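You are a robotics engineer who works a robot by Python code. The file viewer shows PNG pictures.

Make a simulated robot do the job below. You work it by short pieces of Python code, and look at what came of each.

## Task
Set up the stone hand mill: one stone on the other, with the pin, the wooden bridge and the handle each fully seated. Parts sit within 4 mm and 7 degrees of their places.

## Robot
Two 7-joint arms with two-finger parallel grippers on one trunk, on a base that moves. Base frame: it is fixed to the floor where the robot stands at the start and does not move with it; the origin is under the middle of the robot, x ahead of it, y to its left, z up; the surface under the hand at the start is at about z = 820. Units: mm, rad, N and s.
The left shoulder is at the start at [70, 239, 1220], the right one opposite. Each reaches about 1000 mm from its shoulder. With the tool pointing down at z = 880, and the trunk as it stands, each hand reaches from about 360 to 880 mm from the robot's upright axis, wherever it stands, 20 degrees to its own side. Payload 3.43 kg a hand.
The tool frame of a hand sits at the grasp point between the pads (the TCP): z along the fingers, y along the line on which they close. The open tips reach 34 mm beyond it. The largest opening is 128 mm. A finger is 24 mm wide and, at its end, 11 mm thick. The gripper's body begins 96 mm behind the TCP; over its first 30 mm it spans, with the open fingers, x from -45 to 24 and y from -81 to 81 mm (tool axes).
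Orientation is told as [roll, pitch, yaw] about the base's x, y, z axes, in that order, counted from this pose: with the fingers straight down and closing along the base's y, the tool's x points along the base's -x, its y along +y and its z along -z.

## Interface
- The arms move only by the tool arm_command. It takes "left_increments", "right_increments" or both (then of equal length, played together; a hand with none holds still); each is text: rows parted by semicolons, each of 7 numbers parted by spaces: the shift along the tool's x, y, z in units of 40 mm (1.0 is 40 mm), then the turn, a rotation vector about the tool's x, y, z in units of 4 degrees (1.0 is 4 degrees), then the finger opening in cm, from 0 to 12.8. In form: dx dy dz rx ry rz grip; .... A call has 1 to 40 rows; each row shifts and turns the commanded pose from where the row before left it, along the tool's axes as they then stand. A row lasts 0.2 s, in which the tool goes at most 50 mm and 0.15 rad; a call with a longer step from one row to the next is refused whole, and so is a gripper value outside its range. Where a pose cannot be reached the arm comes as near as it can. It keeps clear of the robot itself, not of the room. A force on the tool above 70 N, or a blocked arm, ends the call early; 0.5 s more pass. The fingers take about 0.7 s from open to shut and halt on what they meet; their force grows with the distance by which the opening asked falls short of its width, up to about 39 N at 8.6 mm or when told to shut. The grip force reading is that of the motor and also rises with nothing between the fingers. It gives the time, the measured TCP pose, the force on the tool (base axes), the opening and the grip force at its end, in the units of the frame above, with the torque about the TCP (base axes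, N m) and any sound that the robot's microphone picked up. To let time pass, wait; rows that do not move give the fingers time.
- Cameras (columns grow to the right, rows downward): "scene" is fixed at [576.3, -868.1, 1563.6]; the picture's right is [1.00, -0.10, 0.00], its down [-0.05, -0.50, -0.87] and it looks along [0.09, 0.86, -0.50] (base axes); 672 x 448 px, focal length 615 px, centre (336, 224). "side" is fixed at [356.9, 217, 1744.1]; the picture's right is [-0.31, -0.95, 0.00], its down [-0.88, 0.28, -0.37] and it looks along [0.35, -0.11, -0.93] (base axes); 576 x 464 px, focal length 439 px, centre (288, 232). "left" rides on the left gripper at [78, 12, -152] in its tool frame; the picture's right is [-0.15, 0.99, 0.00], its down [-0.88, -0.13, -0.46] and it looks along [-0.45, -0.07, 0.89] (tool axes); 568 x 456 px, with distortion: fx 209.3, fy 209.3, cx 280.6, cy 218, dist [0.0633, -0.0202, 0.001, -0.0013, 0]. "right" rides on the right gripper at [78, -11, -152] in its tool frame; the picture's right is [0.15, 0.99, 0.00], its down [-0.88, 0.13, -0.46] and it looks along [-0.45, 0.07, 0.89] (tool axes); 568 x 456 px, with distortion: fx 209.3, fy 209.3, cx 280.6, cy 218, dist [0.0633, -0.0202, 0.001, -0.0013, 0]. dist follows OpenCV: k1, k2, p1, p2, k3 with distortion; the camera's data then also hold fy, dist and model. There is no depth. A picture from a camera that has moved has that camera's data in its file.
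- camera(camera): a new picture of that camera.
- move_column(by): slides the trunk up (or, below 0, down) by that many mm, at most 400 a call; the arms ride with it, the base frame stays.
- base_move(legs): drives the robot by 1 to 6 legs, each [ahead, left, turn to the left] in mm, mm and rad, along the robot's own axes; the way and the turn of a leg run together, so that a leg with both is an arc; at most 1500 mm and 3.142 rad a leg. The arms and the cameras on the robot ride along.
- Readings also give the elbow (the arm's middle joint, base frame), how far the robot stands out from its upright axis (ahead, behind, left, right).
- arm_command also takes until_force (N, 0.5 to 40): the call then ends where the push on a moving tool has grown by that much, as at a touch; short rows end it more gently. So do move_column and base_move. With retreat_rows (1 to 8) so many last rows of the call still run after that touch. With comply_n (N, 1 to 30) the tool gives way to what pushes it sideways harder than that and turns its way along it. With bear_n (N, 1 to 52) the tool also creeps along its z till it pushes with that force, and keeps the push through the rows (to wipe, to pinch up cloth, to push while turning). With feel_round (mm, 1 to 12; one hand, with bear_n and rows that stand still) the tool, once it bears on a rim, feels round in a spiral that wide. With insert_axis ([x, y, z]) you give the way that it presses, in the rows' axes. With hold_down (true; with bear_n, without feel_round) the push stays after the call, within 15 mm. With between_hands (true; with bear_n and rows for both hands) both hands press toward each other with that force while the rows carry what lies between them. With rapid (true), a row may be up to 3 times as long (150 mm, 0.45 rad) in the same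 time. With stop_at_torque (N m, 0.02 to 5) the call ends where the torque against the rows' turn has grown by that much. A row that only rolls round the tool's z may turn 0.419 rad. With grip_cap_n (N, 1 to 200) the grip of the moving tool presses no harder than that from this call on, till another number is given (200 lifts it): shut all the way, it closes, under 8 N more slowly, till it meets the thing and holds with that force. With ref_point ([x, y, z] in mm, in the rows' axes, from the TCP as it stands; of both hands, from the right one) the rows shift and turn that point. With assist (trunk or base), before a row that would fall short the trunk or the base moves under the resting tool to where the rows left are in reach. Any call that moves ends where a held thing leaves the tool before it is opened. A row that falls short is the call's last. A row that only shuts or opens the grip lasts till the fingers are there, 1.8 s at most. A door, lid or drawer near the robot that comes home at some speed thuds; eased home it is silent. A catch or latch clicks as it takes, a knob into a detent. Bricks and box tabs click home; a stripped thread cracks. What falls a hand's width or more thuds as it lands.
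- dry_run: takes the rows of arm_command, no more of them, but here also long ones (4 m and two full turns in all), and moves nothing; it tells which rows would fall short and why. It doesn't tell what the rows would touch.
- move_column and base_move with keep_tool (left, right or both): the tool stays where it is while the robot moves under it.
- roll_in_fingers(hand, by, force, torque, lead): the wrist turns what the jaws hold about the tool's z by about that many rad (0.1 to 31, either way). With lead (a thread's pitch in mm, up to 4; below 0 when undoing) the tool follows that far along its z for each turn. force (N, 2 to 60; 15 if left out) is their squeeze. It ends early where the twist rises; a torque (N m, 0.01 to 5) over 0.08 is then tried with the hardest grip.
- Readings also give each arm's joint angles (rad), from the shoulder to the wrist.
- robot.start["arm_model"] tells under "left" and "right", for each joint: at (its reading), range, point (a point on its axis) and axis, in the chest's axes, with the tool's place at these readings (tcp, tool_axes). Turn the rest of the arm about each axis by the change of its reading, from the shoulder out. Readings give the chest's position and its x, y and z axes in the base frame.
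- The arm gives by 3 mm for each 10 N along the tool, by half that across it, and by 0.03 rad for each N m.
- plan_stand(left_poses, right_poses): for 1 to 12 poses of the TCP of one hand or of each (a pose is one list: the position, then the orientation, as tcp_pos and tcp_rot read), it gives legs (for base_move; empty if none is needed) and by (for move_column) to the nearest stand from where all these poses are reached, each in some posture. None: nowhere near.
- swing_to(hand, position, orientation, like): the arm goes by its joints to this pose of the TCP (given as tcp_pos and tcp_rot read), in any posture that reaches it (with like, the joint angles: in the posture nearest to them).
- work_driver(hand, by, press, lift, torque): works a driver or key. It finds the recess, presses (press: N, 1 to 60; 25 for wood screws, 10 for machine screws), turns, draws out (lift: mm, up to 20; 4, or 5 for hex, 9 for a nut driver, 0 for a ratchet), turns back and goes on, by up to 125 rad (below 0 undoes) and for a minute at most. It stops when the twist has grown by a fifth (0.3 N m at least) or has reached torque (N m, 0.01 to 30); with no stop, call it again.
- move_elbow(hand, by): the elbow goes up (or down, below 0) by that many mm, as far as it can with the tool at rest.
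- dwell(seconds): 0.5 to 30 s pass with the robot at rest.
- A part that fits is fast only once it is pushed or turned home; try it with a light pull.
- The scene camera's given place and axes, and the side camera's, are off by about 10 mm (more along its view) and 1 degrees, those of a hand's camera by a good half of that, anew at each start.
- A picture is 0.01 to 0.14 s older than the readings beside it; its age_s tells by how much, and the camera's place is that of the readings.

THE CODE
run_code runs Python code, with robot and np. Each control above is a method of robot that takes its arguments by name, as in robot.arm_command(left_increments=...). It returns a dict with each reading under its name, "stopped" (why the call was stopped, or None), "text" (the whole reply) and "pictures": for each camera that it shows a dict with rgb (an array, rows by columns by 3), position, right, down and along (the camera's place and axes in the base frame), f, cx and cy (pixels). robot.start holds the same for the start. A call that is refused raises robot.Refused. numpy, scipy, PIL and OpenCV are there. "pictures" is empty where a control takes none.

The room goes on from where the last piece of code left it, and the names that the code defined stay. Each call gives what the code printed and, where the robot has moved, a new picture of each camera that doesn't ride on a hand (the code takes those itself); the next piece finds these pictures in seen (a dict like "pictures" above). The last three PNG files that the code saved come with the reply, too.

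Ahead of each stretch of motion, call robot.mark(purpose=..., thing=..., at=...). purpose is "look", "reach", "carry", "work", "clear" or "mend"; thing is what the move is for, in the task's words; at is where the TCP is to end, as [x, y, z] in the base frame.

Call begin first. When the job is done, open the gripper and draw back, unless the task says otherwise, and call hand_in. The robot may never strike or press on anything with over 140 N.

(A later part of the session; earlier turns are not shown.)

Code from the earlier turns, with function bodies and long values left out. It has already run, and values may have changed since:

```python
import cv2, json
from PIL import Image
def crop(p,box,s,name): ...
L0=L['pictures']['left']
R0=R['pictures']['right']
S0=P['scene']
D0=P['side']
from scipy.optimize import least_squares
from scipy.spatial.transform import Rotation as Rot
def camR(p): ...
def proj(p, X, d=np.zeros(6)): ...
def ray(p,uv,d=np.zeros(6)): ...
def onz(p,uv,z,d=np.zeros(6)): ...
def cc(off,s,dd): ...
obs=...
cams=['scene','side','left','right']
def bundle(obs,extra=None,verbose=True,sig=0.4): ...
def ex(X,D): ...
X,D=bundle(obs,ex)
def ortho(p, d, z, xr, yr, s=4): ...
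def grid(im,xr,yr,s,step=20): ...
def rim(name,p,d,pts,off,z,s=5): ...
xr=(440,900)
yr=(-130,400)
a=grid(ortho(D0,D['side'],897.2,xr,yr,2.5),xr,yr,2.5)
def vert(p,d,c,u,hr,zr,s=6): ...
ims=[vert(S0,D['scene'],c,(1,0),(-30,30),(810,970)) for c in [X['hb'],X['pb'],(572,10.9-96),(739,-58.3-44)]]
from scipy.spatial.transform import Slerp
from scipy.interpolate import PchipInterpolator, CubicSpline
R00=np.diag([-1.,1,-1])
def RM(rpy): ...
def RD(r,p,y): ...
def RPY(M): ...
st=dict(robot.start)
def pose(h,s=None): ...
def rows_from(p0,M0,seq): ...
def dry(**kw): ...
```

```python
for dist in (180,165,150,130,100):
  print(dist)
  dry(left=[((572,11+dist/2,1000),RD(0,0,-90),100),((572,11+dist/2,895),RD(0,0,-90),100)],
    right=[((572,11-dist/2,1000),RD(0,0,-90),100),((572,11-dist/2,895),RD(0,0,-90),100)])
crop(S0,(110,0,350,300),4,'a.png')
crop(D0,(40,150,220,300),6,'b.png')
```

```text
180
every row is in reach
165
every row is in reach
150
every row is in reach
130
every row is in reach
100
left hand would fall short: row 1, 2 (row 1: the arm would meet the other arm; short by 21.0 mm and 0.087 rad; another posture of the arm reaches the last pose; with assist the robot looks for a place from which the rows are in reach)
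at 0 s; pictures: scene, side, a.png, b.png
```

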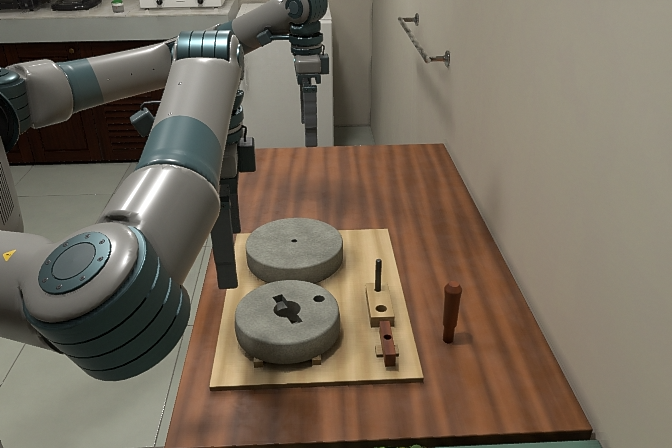

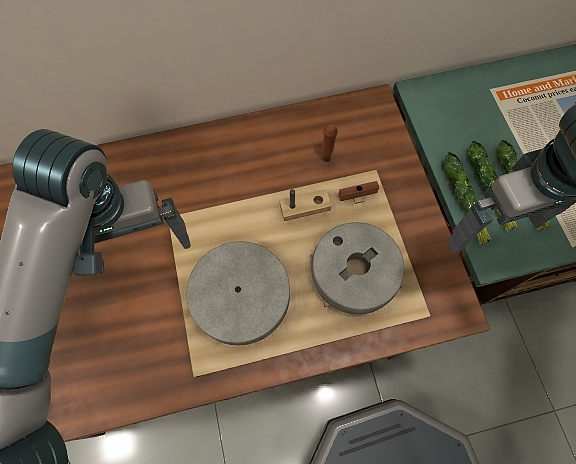

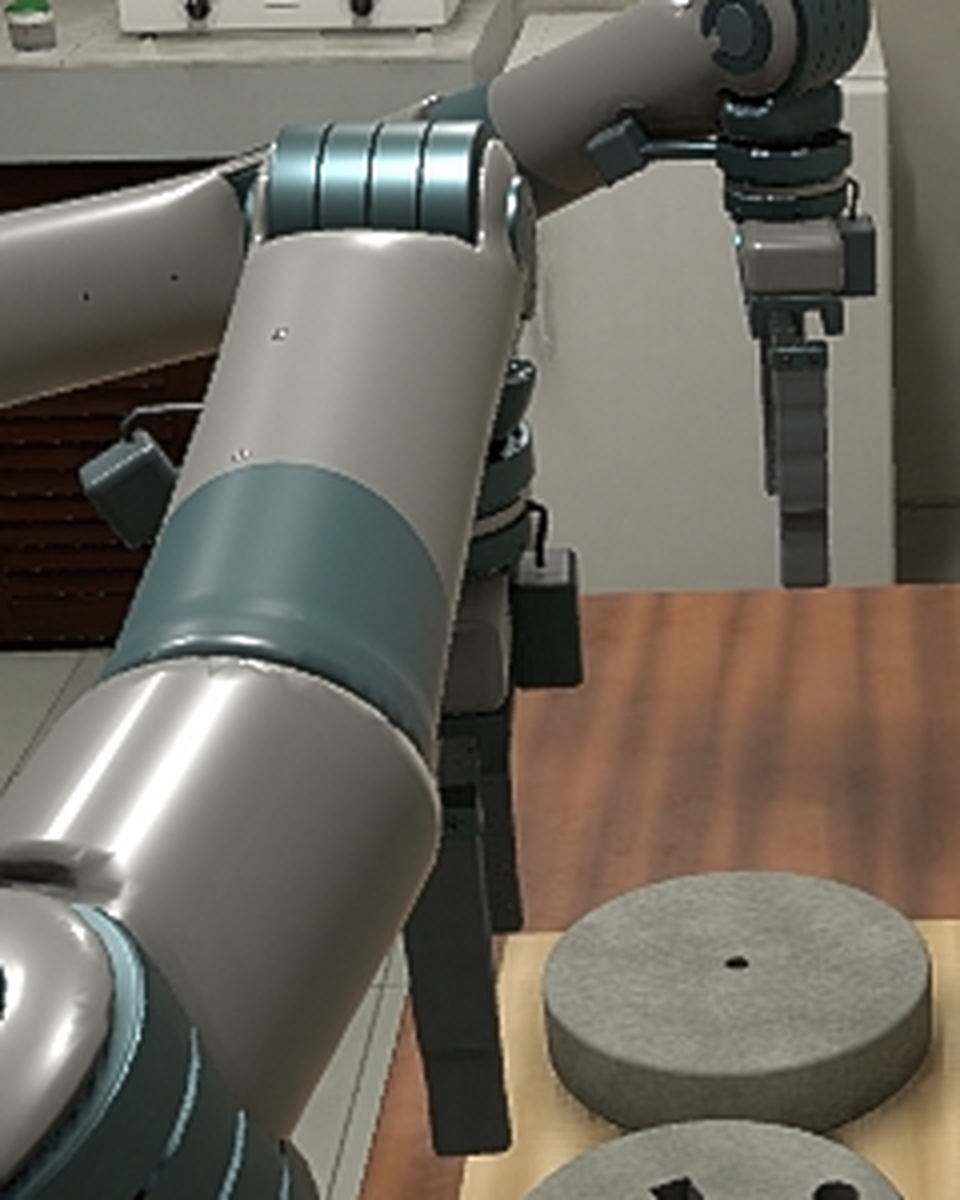

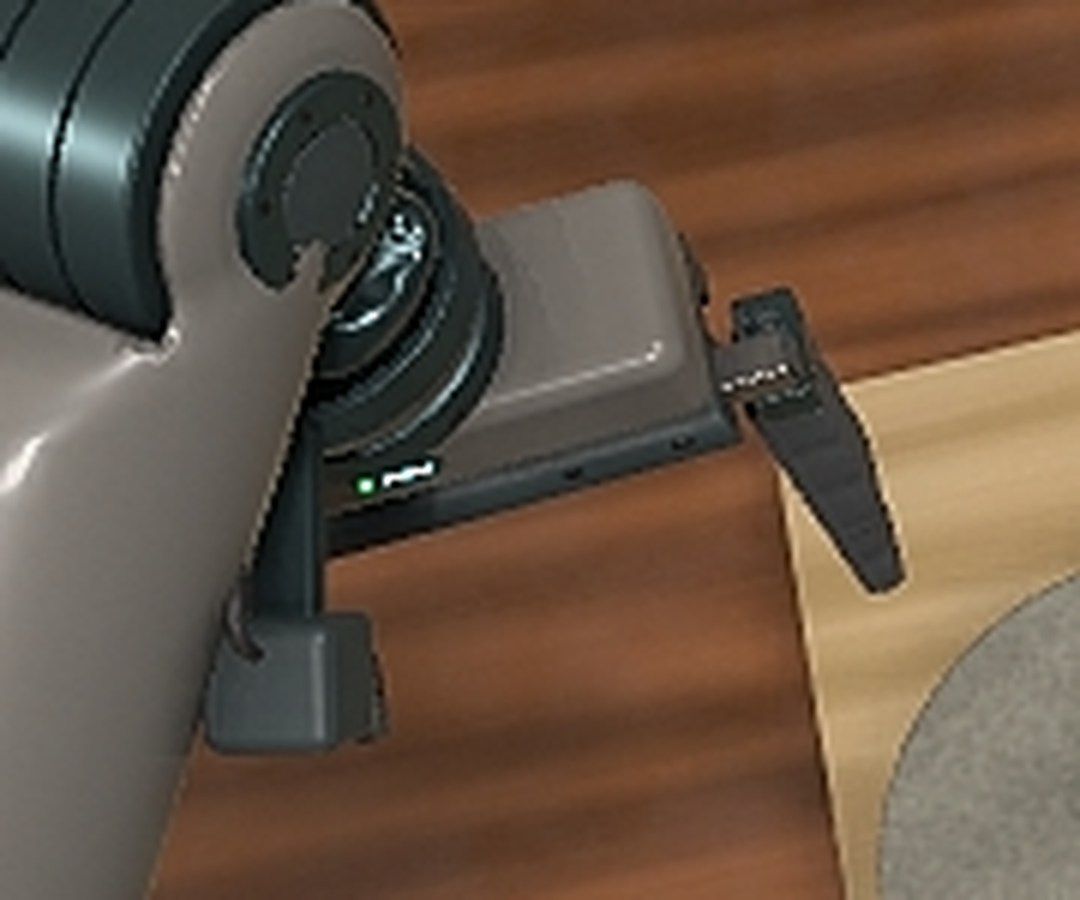

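```python
cmd={h:[*pose(h),128.] for h in('left','right')}
shots=[]
def show(r,hs=('left','right')):
    global st
    st=r
    if r.get('stopped'): print('STOPPED:',r['stopped'])
    for h in hs:
        print(h,np.array(r[h+'_tcp_pos']),np.degrees(r[h+'_tcp_rot']),'F',r[h+'_wrist_force'],'T',r[h+'_wrist_torque'],'w',r[h+'_gripper_width'],r[h+'_finger_force'],'| cmd',cmd[h][0])
    known=('clock','left_','right_','trunk travel','robot x','stands out','chest')
    for l in r['text'].split('\n'):
        if not l.startswith(known): print('  >',l)
    print('t',r['clock'],'base',r['robot x, y, heading'],'chest',r['chest position'])
def path(h,wps,vmax=32,wmax=.11,n=None,ease=True,start=None):
    # wps: list of (pos,M,grip); smooth curve through them
    p0,M0,g0=start or cmd[h]
    Pp=np.array([p0]+[w[0] for w in wps],float); Ms=[M0]+[w[1] for w in wps]; G=np.array([g0]+[w[2] for w in wps],float)
    Rs=Rot.from_matrix(np.array(Ms))
    seg=np.array([max(np.linalg.norm(Pp[i+1]-Pp[i])/vmax,(Rs[i].inv()*Rs[i+1]).magnitude()/wmax,.3) for i in range(len(wps))])
    T=np.r_[0,np.cumsum(seg)]
    n=n or max(1,int(np.ceil(T[-1]+(2 if ease else 0))))
    if ease and n>2:
        v=np.minimum(1,np.minimum(np.arange(n)+1,n-np.arange(n))/3); u=np.cumsum(v)/v.sum()
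    else: u=(np.arange(n)+1)/n
    t=np.clip(u*T[-1],0,T[-1])
    f=PchipInterpolator(T,Pp) if len(wps)>1 else (lambda t:Pp[0]+np.outer(t/T[-1],Pp[1]-Pp[0]))
    Q=f(t); N=Slerp(T,Rs)(t).as_matrix(); g=np.interp(t,T,G)
    return list(zip(Q,N,g))
def play(left=None,right=None,**kw):
    a={}; sq={k:v for k,v in (('left',left),('right',right)) if v is not None}
    n=max(len(v) for v in sq.values())
    for h,s in sq.items():
        s=list(s)+[s[-1]]*(n-len(s)); a[h+'_increments']=rows_from(cmd[h][0],cmd[h][1],s)
    r=robot.arm_command(**a,**kw)
    for h,s in sq.items():
        cmd[h]=[np.array(s[-1][0],float),s[-1][1],s[-1][2]]
        if r.get('stopped') or 'bear_n' in kw: cmd[h][0],cmd[h][1]=pose(h,r)
    show(r,tuple(sq)); return r
def hold(h,g=None,n=1): return [(cmd[h][0],cmd[h][1],cmd[h][2] if g is None else g)]*n
def snap(c):
    r=robot.camera(camera=c); p=r['pictures'][c]; p['st']={k:v for k,v in st.items() if k not in('pictures','text')}; p['cam']=c; shots.append(p); return p
def up(p,s,name): crop(p,(0,0,p['rgb'].shape[1],p['rgb'].shape[0]),s,name)
Y90=RD(0,0,-90)
robot.mark(purpose='reach',thing='pin',at=[750,95,940])
r=play(left=path('left',[((750,95,1005),Y90,50)]))
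L1=snap('left'); up(L1,3,'a.png')
print(r['text'])
```

```text
left [ 749.2   94.6 1005.3] [ -0.11  -0.11 -90.24] F [-0.1, 0.0, 0.1] T [0.0, -0.02, 0.01] w 50.2 0.1 | cmd [ 750.   95. 1005.]
  > left joints allow a turn about the tool's z of: [2.094, -3.665]
t 4.9 base [-1.8, 2.9, -0.001] chest [5.9, -0.9, 1219.9]
clock: 4.9
left_tcp_pos: [749.2, 94.6, 1005.3]
left_tcp_rot: [-0.002, -0.002, -1.575]
left_wrist_force: [-0.1, 0.0, 0.1]
left_wrist_torque: [0.0, -0.02, 0.01]
left_gripper_width: 50.2
left_finger_force: 0.1
left_joint angles: [1.557, 0.265, -1.459, 1.094, 1.508, -1.656, -0.75]
left_elbow: [491.1, 322.3, 1215.4]
right_tcp_pos: [499.1, -155.3, 1145.4]
right_tcp_rot: [0.001, 0.002, 0.0]
right_wrist_force: [0.8, -1.1, -0.4]
right_wrist_torque: [0.03, -0.01, -0.02]
right_gripper_width: 128.0
right_finger_force: 0.1
right_joint angles: [1.709, 0.639, -1.267, 2.044, -1.29, 1.857, -1.679]
right_elbow: [427.1, -468.1, 1280.7]
left joints allow a turn about the tool's z of: [2.094, -3.665]
trunk travel left (down, up): [-700.0, 240.0]
robot x, y, heading: [-1.8, 2.9, -0.001]
stands out: [814.0, 299.0, 399.0, 548.0]
chest position: [5.9, -0.9, 1219.9]
chest axes: [[1.0, 0.0, -0.0048], [0.0, 1.0, 0.0005], [0.0048, -0.0005, 1.0]]
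at 5 s; pictures: scene, side, a.png
```

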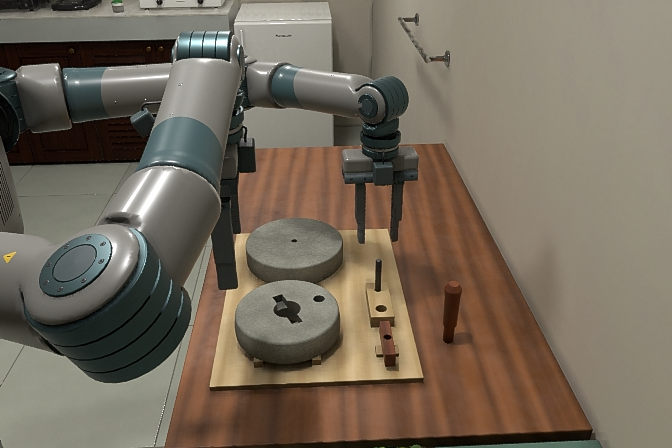

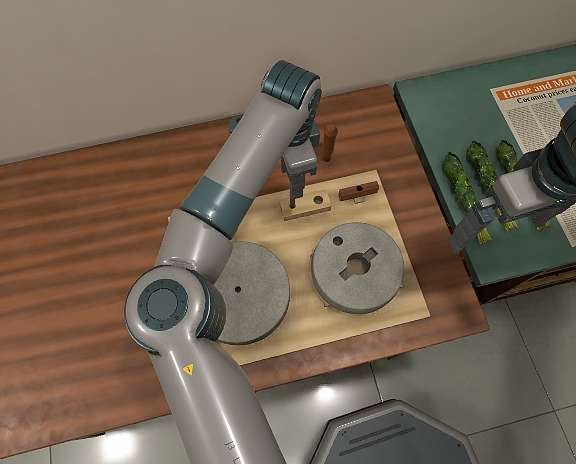

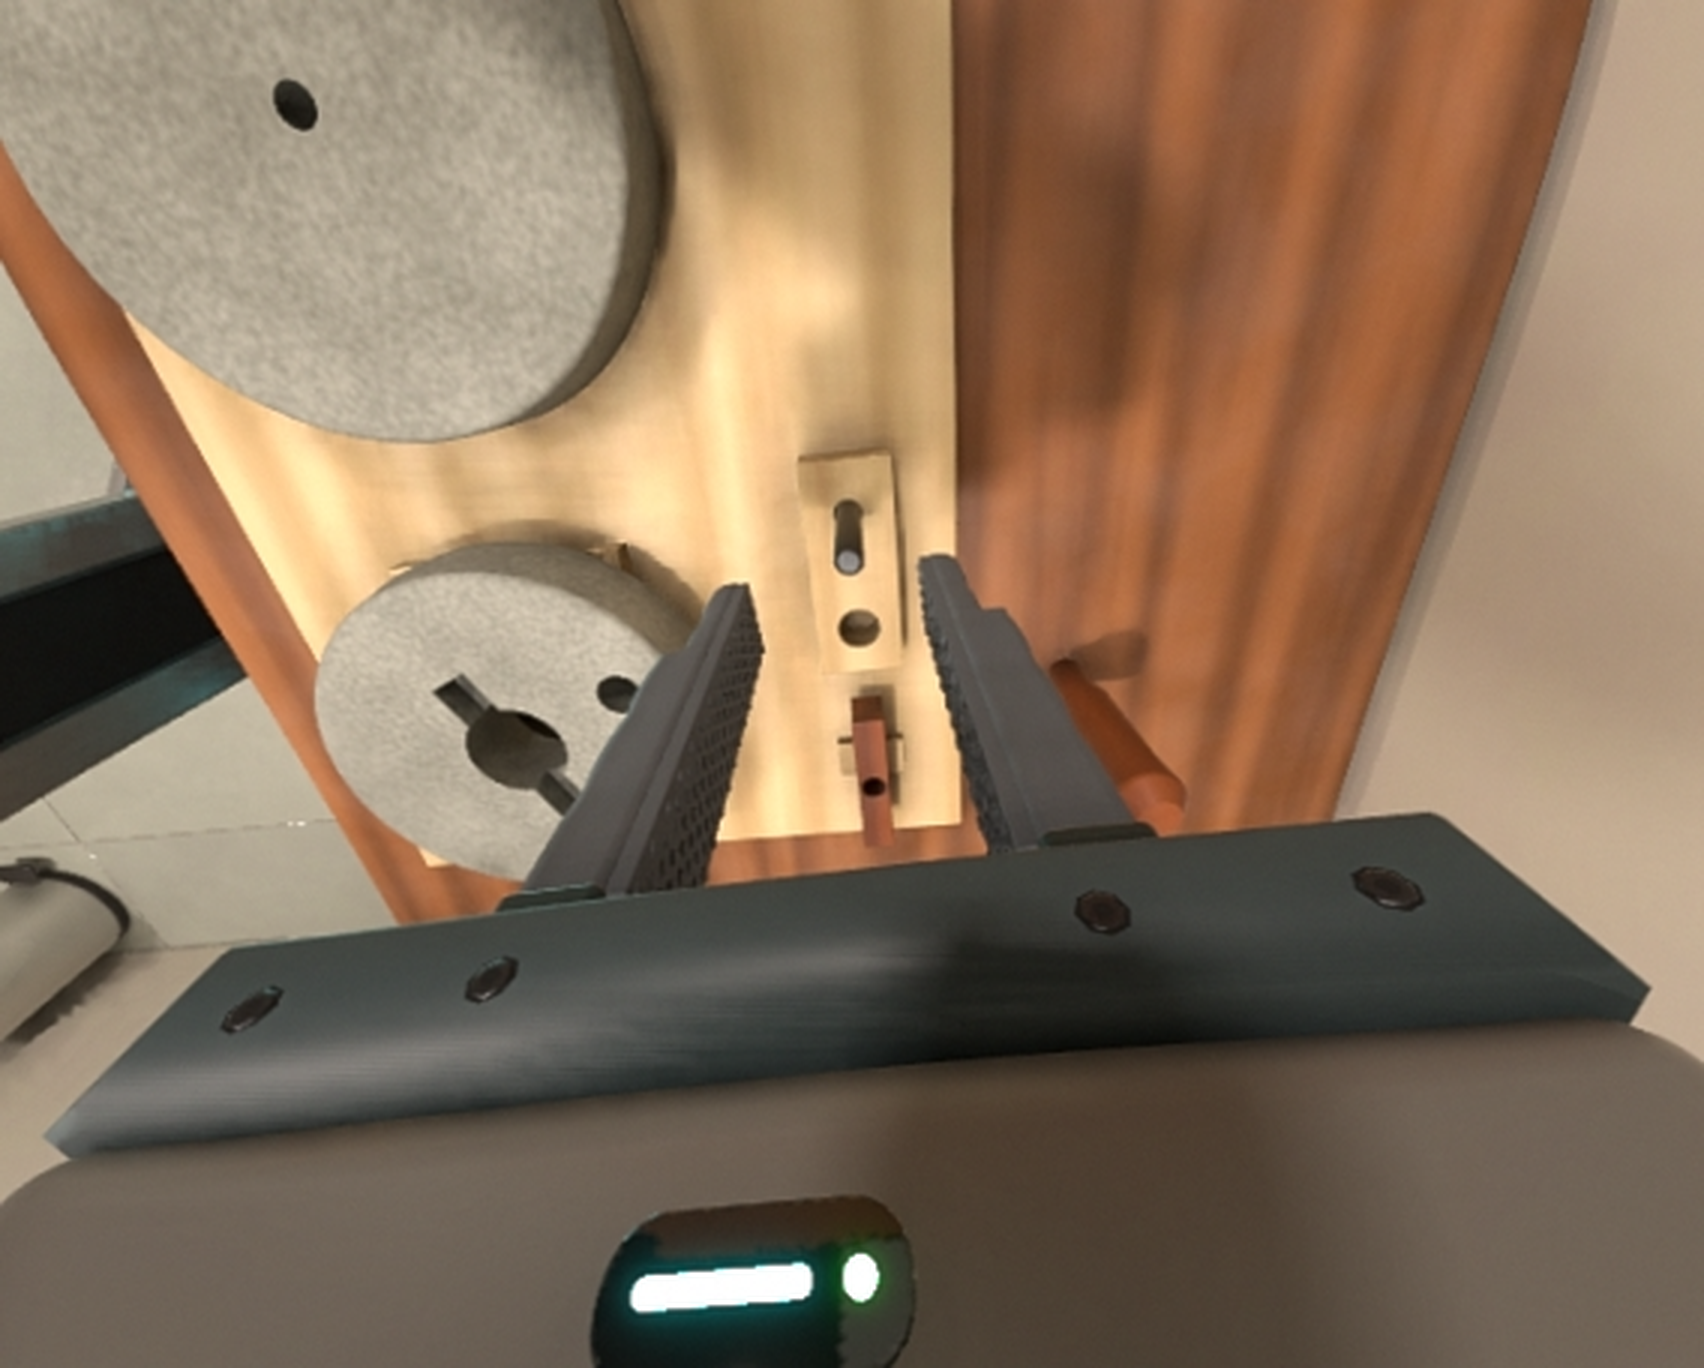

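```python
S1=seen['scene']; D1=seen['side']
crop(L1,(230,140,340,290),10,'a.png')
crop(S1,(335,170,425,300),10,'b.png')
crop(L1,(60,10,230,300),5,'c.png')
```

```text
at 5 s; pictures: a.png, b.png, c.png
```

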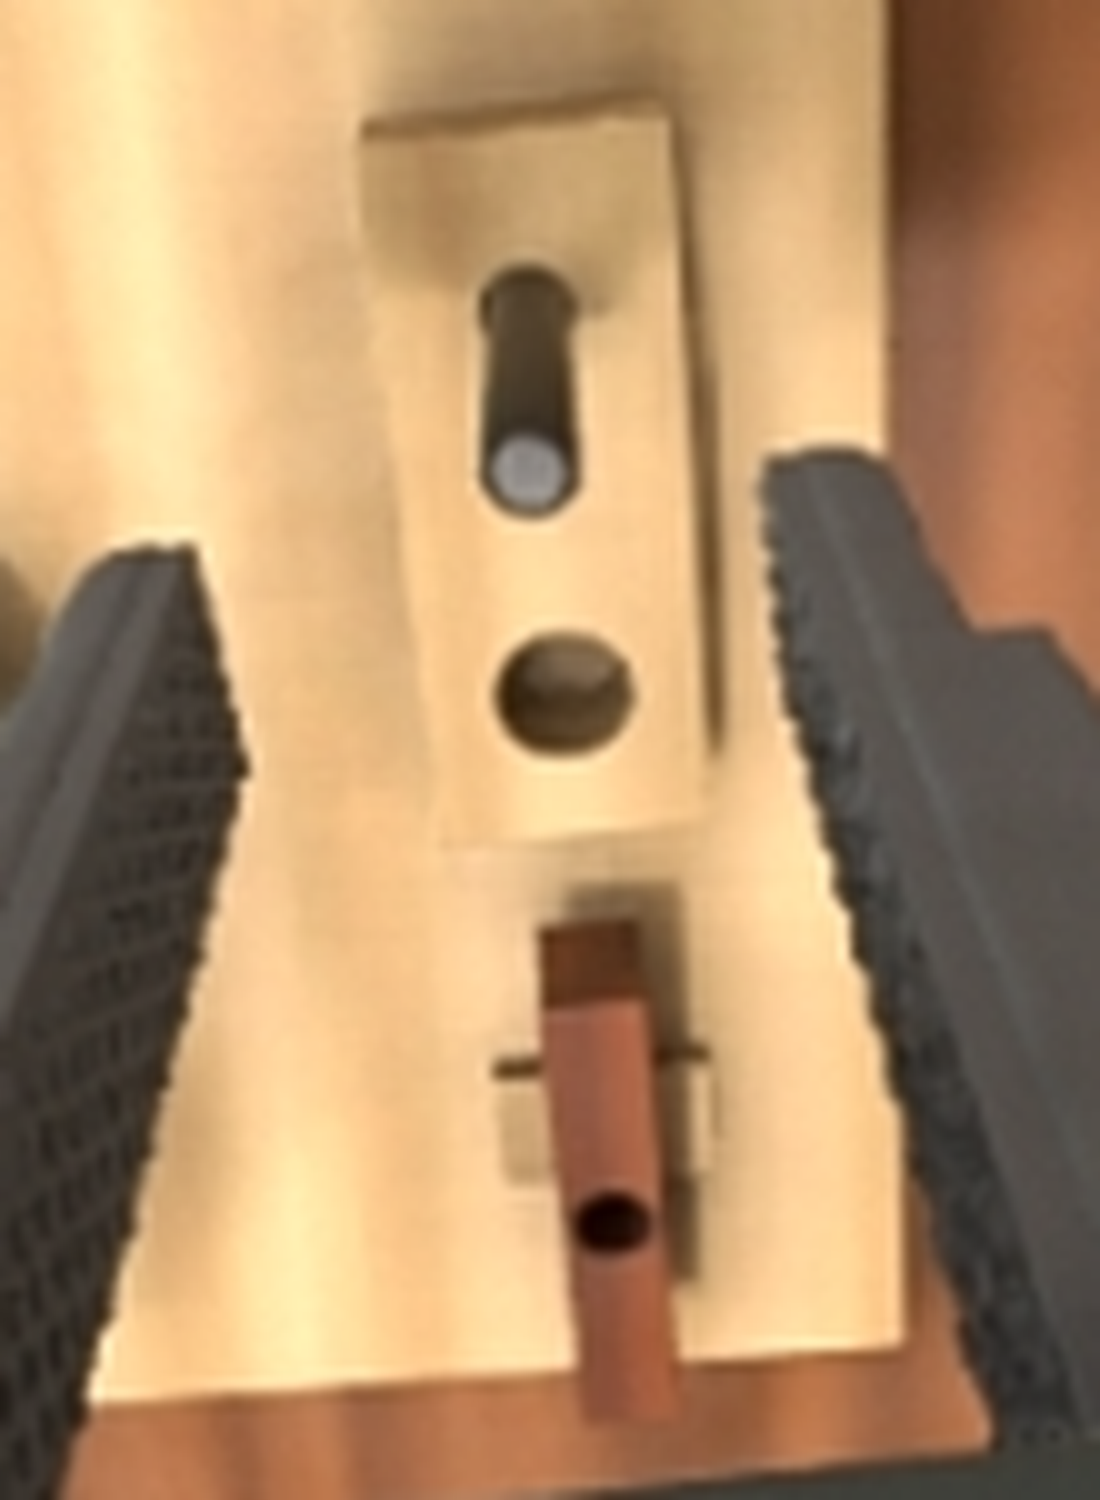

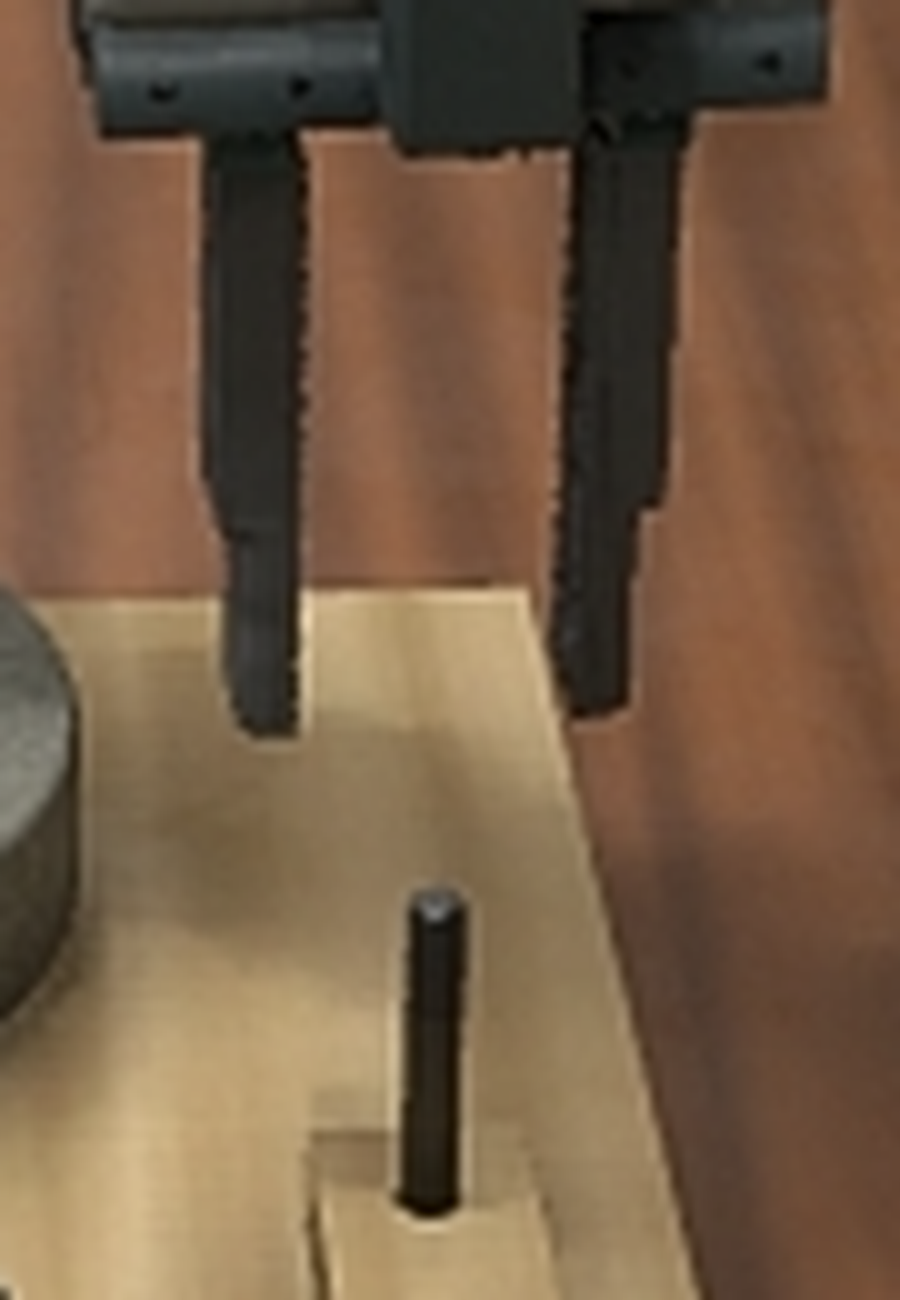

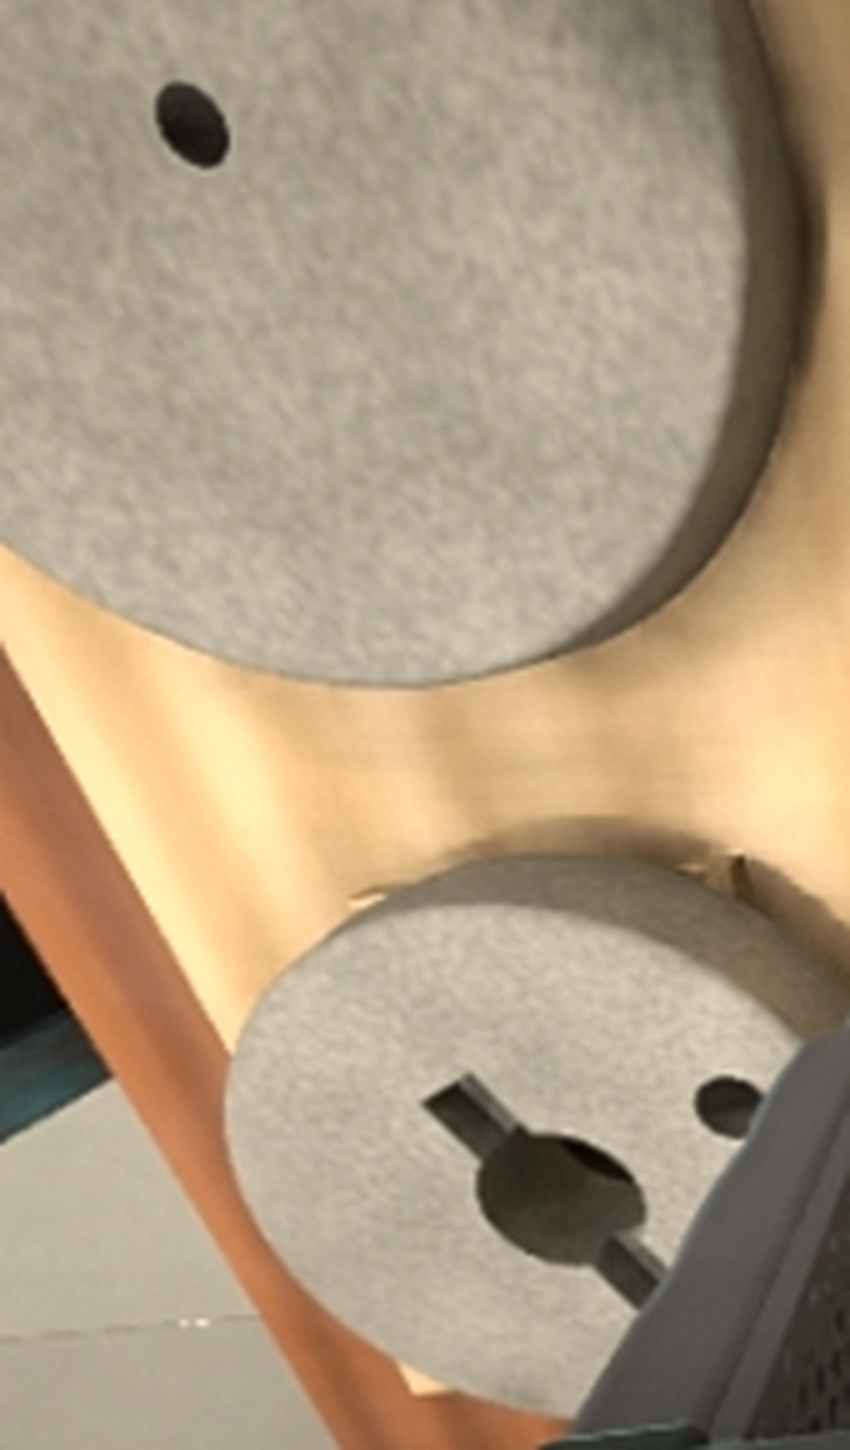

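```python
o1=cc((230,140),10,dict(pt=(528,468),pb=(528,307),ho=(565,693),bh=(612,1222),c10=(905,1342)))
o1.update(cc((60,10),5,dict(bed=(192,125),s01=(421,1103),s11=(469,1072),hh=(732,1107),c00=(411,1394))))
obs.append(('left',L1,o1))
def tp(h,s,v): 
    p,M=pose(h,s); return p+M@np.array(v,float)
s0=robot.start; s1=L1['st']
known=[('left',L1,tp('left',s1,(12,-25.1,34)),np.array((230,140))+np.array((194,543))/10),
('left',L1,tp('left',s1,(-12,-25.1,34)),np.array((230,140))+np.array((250,770))/10),
('left',L1,tp('left',s1,(12,25.1,34)),np.array((230,140))+np.array((757,460))/10),
('left',L0,tp('left',s0,(12,-64,34)),np.array((0,20))+np.array((1039,902))/5),
('left',L0,tp('left',s0,(-12,-64,34)),np.array((0,20))+np.array((1076,1012))/5),
('right',R0,tp('right',s0,(12,64,34)),np.array((260,110))+np.array((470,474))/5),
('right',R0,tp('right',s0,(-12,64,34)),np.array((260,110))+np.array((436,580))/5),
('scene',S1,tp('left',s1,(-12,-25.1,34)),np.array((335,170))+np.array((298,738))/10),
('scene',S1,tp('left',s1,(-12,25.1,34)),np.array((335,170))+np.array((570,719))/10),
('scene',S0,tp('right',s0,(0,-75,34)),np.array((200,200))+np.array((141,442))/5),
('side',D0,tp('left',s0,(0,-75,34)),np.array((170,110))+np.array((88,692))/5),
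]
def ex2(X,D):
    r=ex(X,D)
    for c,p,W,uv in known: r+=list((proj(p,W,D[c])[0]-uv)/.8)
    return r
X,D=bundle(obs,ex2)
for c,p,W,uv in known: print(c,proj(p,W,D[c])[0]-uv)
```

```text
scene [-0.16 -0.01 -0.71] [ -1.3   0.5 -13.2]
side [0.21 1.05 0.18] [ 4.5 -1.1 -3.8]
left [-0.26  0.35 -0.15] [3.1 1.2 6.9]
right [-0.64 -0.22  0.17] [-3.8 -2.6  2.4]
bed [596.5 257.5 881.6] [0.5 0.5 0.9]
bh [743.3 -61.1 866.9] [0.6 0.7 1. ]
c00 [ 436.3 -108.2  830.1] [0.8 0.8 1. ]
c01 [464.3 390.2 830.1] [0.8 0.7 1. ]
c10 [ 793.6 -128.2  830. ] [0.8 0.9 1. ]
c11 [821.9 369.7 830. ] [1.  1.1 1. ]
hb [863.5 -29.  821.3] [1.  1.  1.4]
hh [631.7  32.4 890.4] [0.5 0.5 0.8]
ho [748.6  33.7 856.1] [0.6 0.6 1. ]
ht [863.4 -29.  945.8] [1.  1.  1.2]
pb [752.2  93.6 854.9] [0.5 0.5 1.1]
pt [752.1  93.3 924.7] [0.5 0.5 0.9]
s00 [580.3 -37.  890.6] [0.5 0.6 0.8]
s01 [546.5  47.3 890.3] [0.5 0.5 0.8]
s10 [598.1 -29.9 890.4] [0.5 0.6 0.8]
s11 [564.   54.6 890.4] [0.4 0.4 0.8]
scene rms 0.23 s00 0.83
side rms 0.24 pb 0.76
left rms 0.11 c10 0.23
right rms 0.24 s01 0.52
left rms 0.24 c00 0.96
left [ 1.04 -0.41]
left [0.87 0.15]
left [-0.39 -0.07]
left [-0.6  -0.45]
left [-0.31  0.37]
right [ 0.02 -0.42]
right [-0.59  0.44]
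scene [ 0.53 -0.2 ]
scene [0.06 0.08]
scene [-0.19  0.27]
side [ 1.9  -6.77]
at 5 s; pictures: none, as the robot has not moved
```

```python
known.pop()
X,D=bundle(obs,ex2,verbose=False); print({k:X[k] for k in('pt','pb','bed')})
tgt=np.r_[X['pt'][:2]+[.8,.4],929]
robot.mark(purpose='reach',thing='pin',at=tgt.tolist())
s=path('left',[(tgt,Y90,26)],vmax=20)
r=play(left=s+[(tgt,Y90,0)])
L2=snap('left'); crop(L2,(200,130,370,300),7,'a.png')
```

```text
{'pt': array([752.27,  93.53, 924.64]), 'pb': array([752.37,  93.75, 854.7 ]), 'bed': array([596.17, 257.87, 881.39])}
left [750.6  92.8 927.8] [  0.17   0.   -90.01] F [1.4, 1.0, 0.3] T [0.03, -0.09, 0.03] w 10.7 39.4 | cmd [753.07  93.93 929.  ]
  > left joints allow a turn about the tool's z of: [2.094, -3.84]
t 7.0 base [-1.8, 2.9, -0.001] chest [6.1, -0.9, 1219.7]
at 7 s; pictures: scene, side, a.png
```

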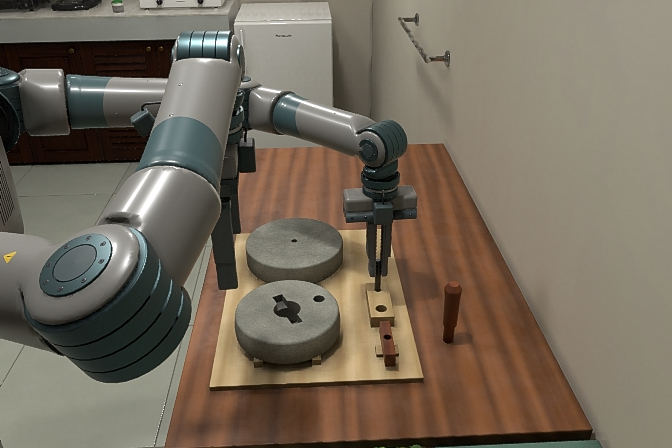

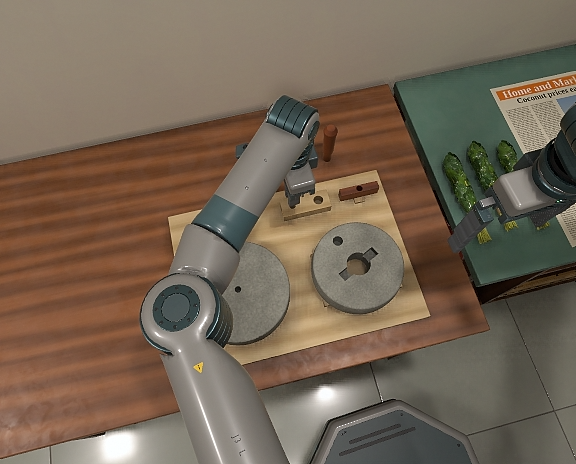

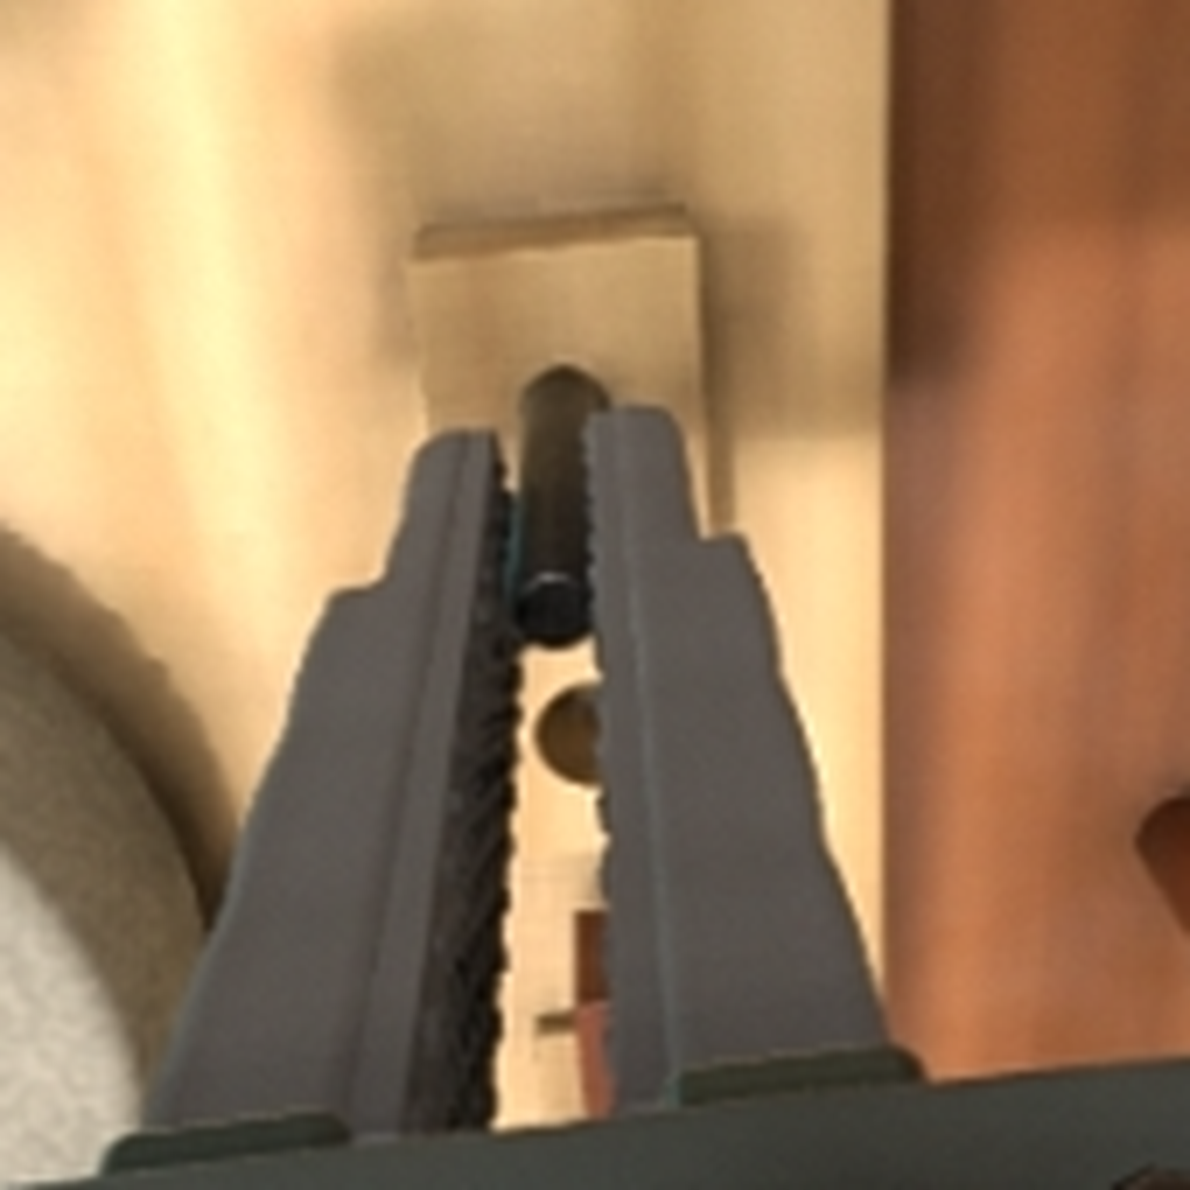

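```python
c=cmd['left'][0].copy()
robot.mark(purpose='carry',thing='pin',at=[596,258,945])
r=play(left=path('left',[(c+[0,0,35],Y90,0),(c+[-25,25,72],Y90,0),((597,258,996),Y90,0)],vmax=24))
L3=snap('left'); crop(L3,(220,130,350,270),8,'a.png')
S3=seen['scene']; crop(S3,(250,150,340,260),10,'b.png'); up(L3,2,'c.png')
```

```text
left [594.8 257.4 995.3] [ -0.17  -0.17 -89.78] F [0.3, 0.1, -0.4] T [-0.01, 0.01, 0.02] w 10.7 39.7 | cmd [597. 258. 996.]
  > left joints allow a turn about the tool's z of: [2.443, -3.491]
t 10.7 base [-1.8, 2.9, -0.001] chest [5.2, 0.6, 1226.3]
at 11 s; pictures: scene, side, a.png, b.png, c.png
```

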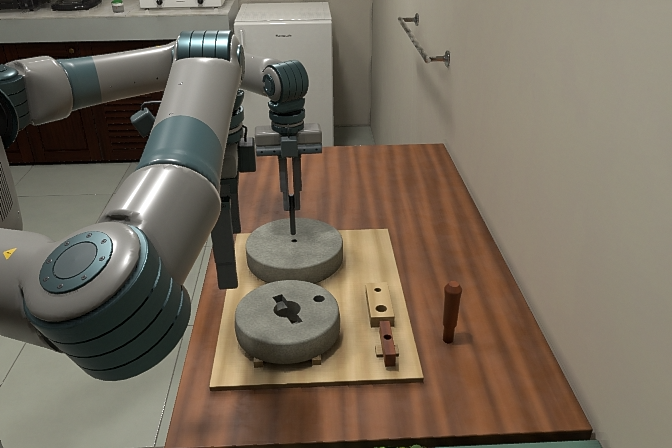

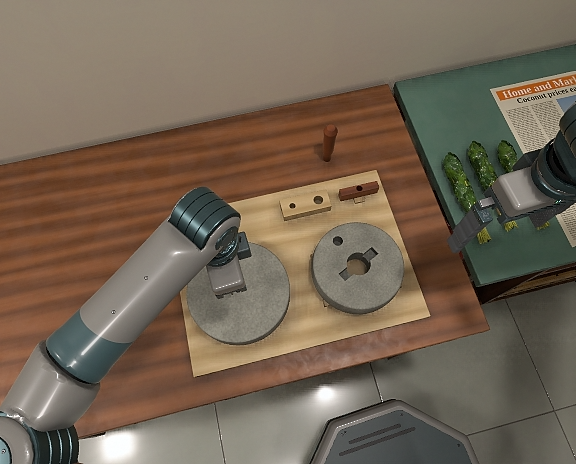

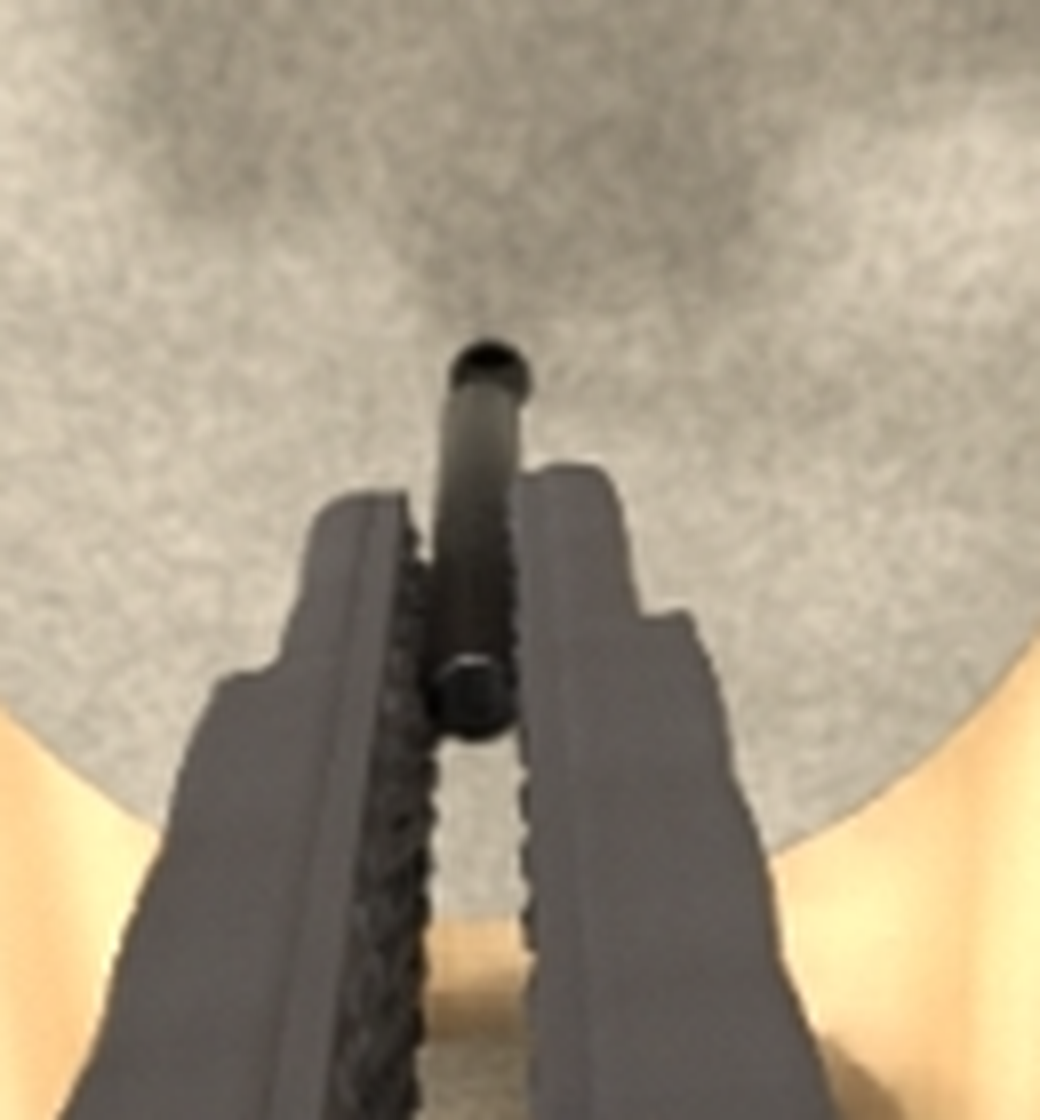

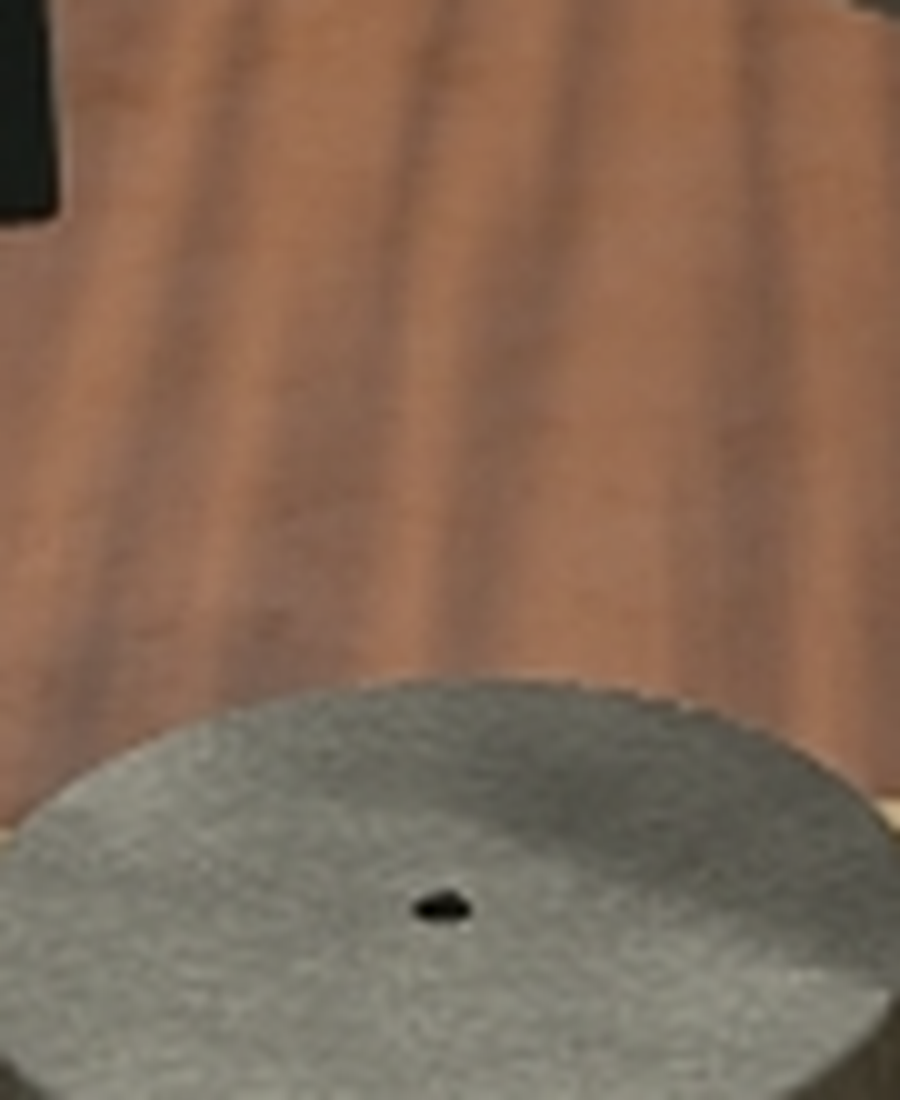

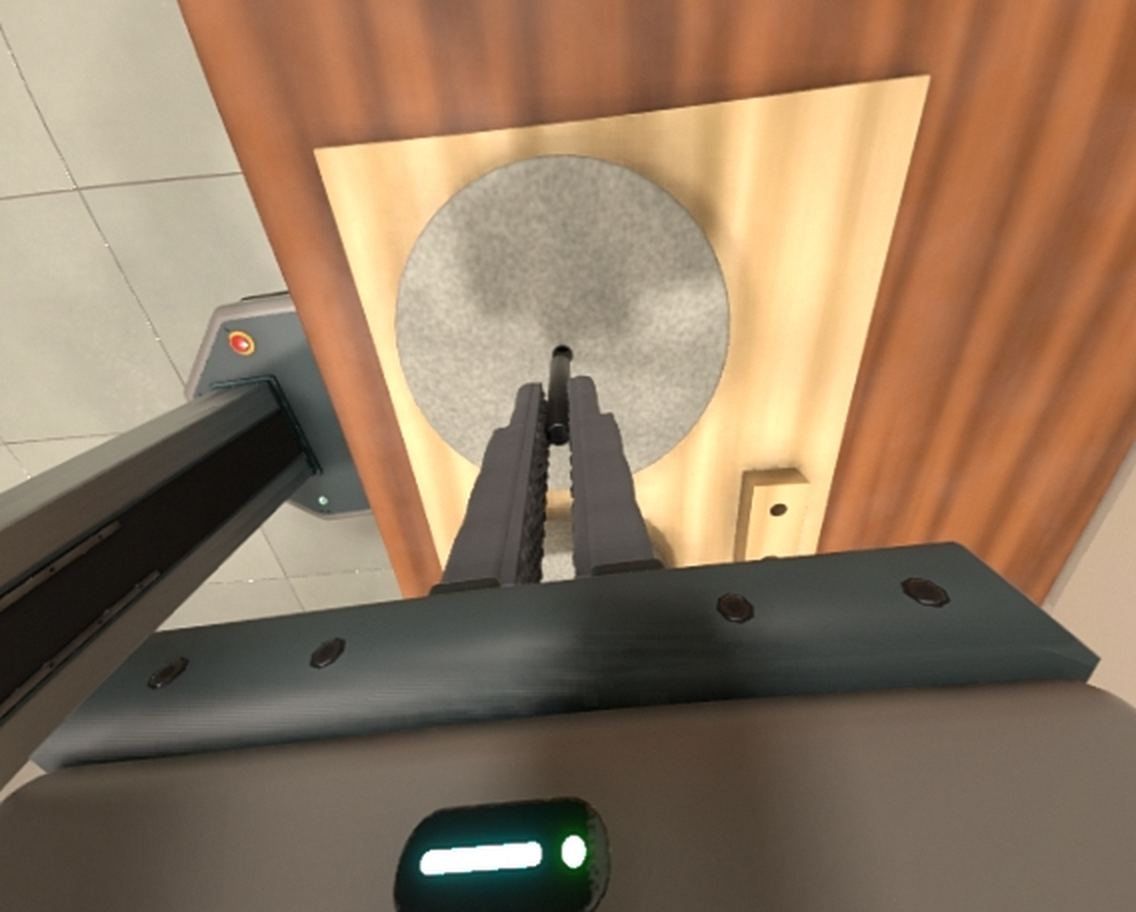

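```python
S3=seen['scene']; crop(S3,(270,180,320,255),16,'b.png')
crop(L3,(265,160,300,230),18,'a.png')
o3=cc((220,130),8,dict(bed=(490,379))); o3.update(cc((0,0),2,dict(c01=(314,149.5),c11=(930,75),pb=(778.5,509.5))))
obs.append(('left',L3,o3))
X,D=bundle(obs,ex2)
p,M=pose('left')
for z in (3,20,40,60,80,90,95): 
    W=p+M@[0,0,z]; print(z,W,(proj(L3,W,D['left'])[0]-(265,160))*18,(proj(S3,W,D['scene'])[0]-(270,180))*16)
print('hole',(proj(L3,X['bed'],D['left'])[0]-(265,160))*18,(proj(S3,X['bed'],D['scene'])[0]-(270,180))*16)
```

```text
scene [-0.12 -0.1  -0.72] [-3.3  0.2 -9.4]
side [-0.01  0.78  0.2 ] [ 0.2  2.8 -0.4]
left [-0.24  0.41 -0.18] [2.7 1.  8.2]
right [-0.61 -0.2   0.12] [-2.9 -2.9  4.3]
bed [596.8 257.1 881.4] [0.4 0.3 0.8]
bh [742.7 -60.7 867.1] [0.6 0.7 0.9]
c00 [ 436.8 -107.3  830.3] [0.7 0.7 0.9]
c01 [465.5 388.9 830.2] [0.5 0.4 0.9]
c10 [ 792.8 -127.7  830.2] [0.7 0.8 0.9]
c11 [821.9 367.8 830.2] [0.7 0.7 0.9]
hb [862.7 -28.9 821.7] [0.9 0.9 1.4]
hh [631.5  32.7 890.4] [0.4 0.5 0.8]
ho [748.1  33.8 856.2] [0.5 0.6 1. ]
ht [862.6 -28.7 945.6] [0.9 0.9 1.2]
pb [751.8  93.5 855. ] [0.5 0.5 1. ]
pt [751.6  93.3 924.6] [0.4 0.5 0.9]
s00 [580.3 -36.5 890.6] [0.5 0.6 0.8]
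s01 [546.6  47.6 890.3] [0.4 0.4 0.8]
s10 [598.1 -29.4 890.4] [0.5 0.6 0.8]
s11 [564.2  54.8 890.4] [0.4 0.4 0.8]
scene rms 0.23 s00 0.82
side rms 0.22 pb 0.78
left rms 0.2 c01 0.57
right rms 0.24 s10 0.57
left rms 0.29 c00 1.11
left rms 0.37 c01 0.85
3 [594.79 257.39 992.3 ] [ 226.23 1028.95] [334.79 234.69]
20 [594.74 257.34 975.3 ] [231.8  870.91] [340.51 351.93]
40 [594.68 257.28 955.3 ] [237.24 715.85] [347.13 487.9 ]
60 [594.62 257.22 935.3 ] [241.77 586.24] [353.66 621.8 ]
80 [594.56 257.16 915.3 ] [245.59 476.26] [360.08 753.67]
90 [594.53 257.13 905.3 ] [247.29 427.27] [363.26 818.86]
95 [594.52 257.11 900.3 ] [248.09 404.09] [364.84 851.27]
hole [284.29 317.91] [388.45 971.33]
at 11 s; pictures: b.png, a.png
```

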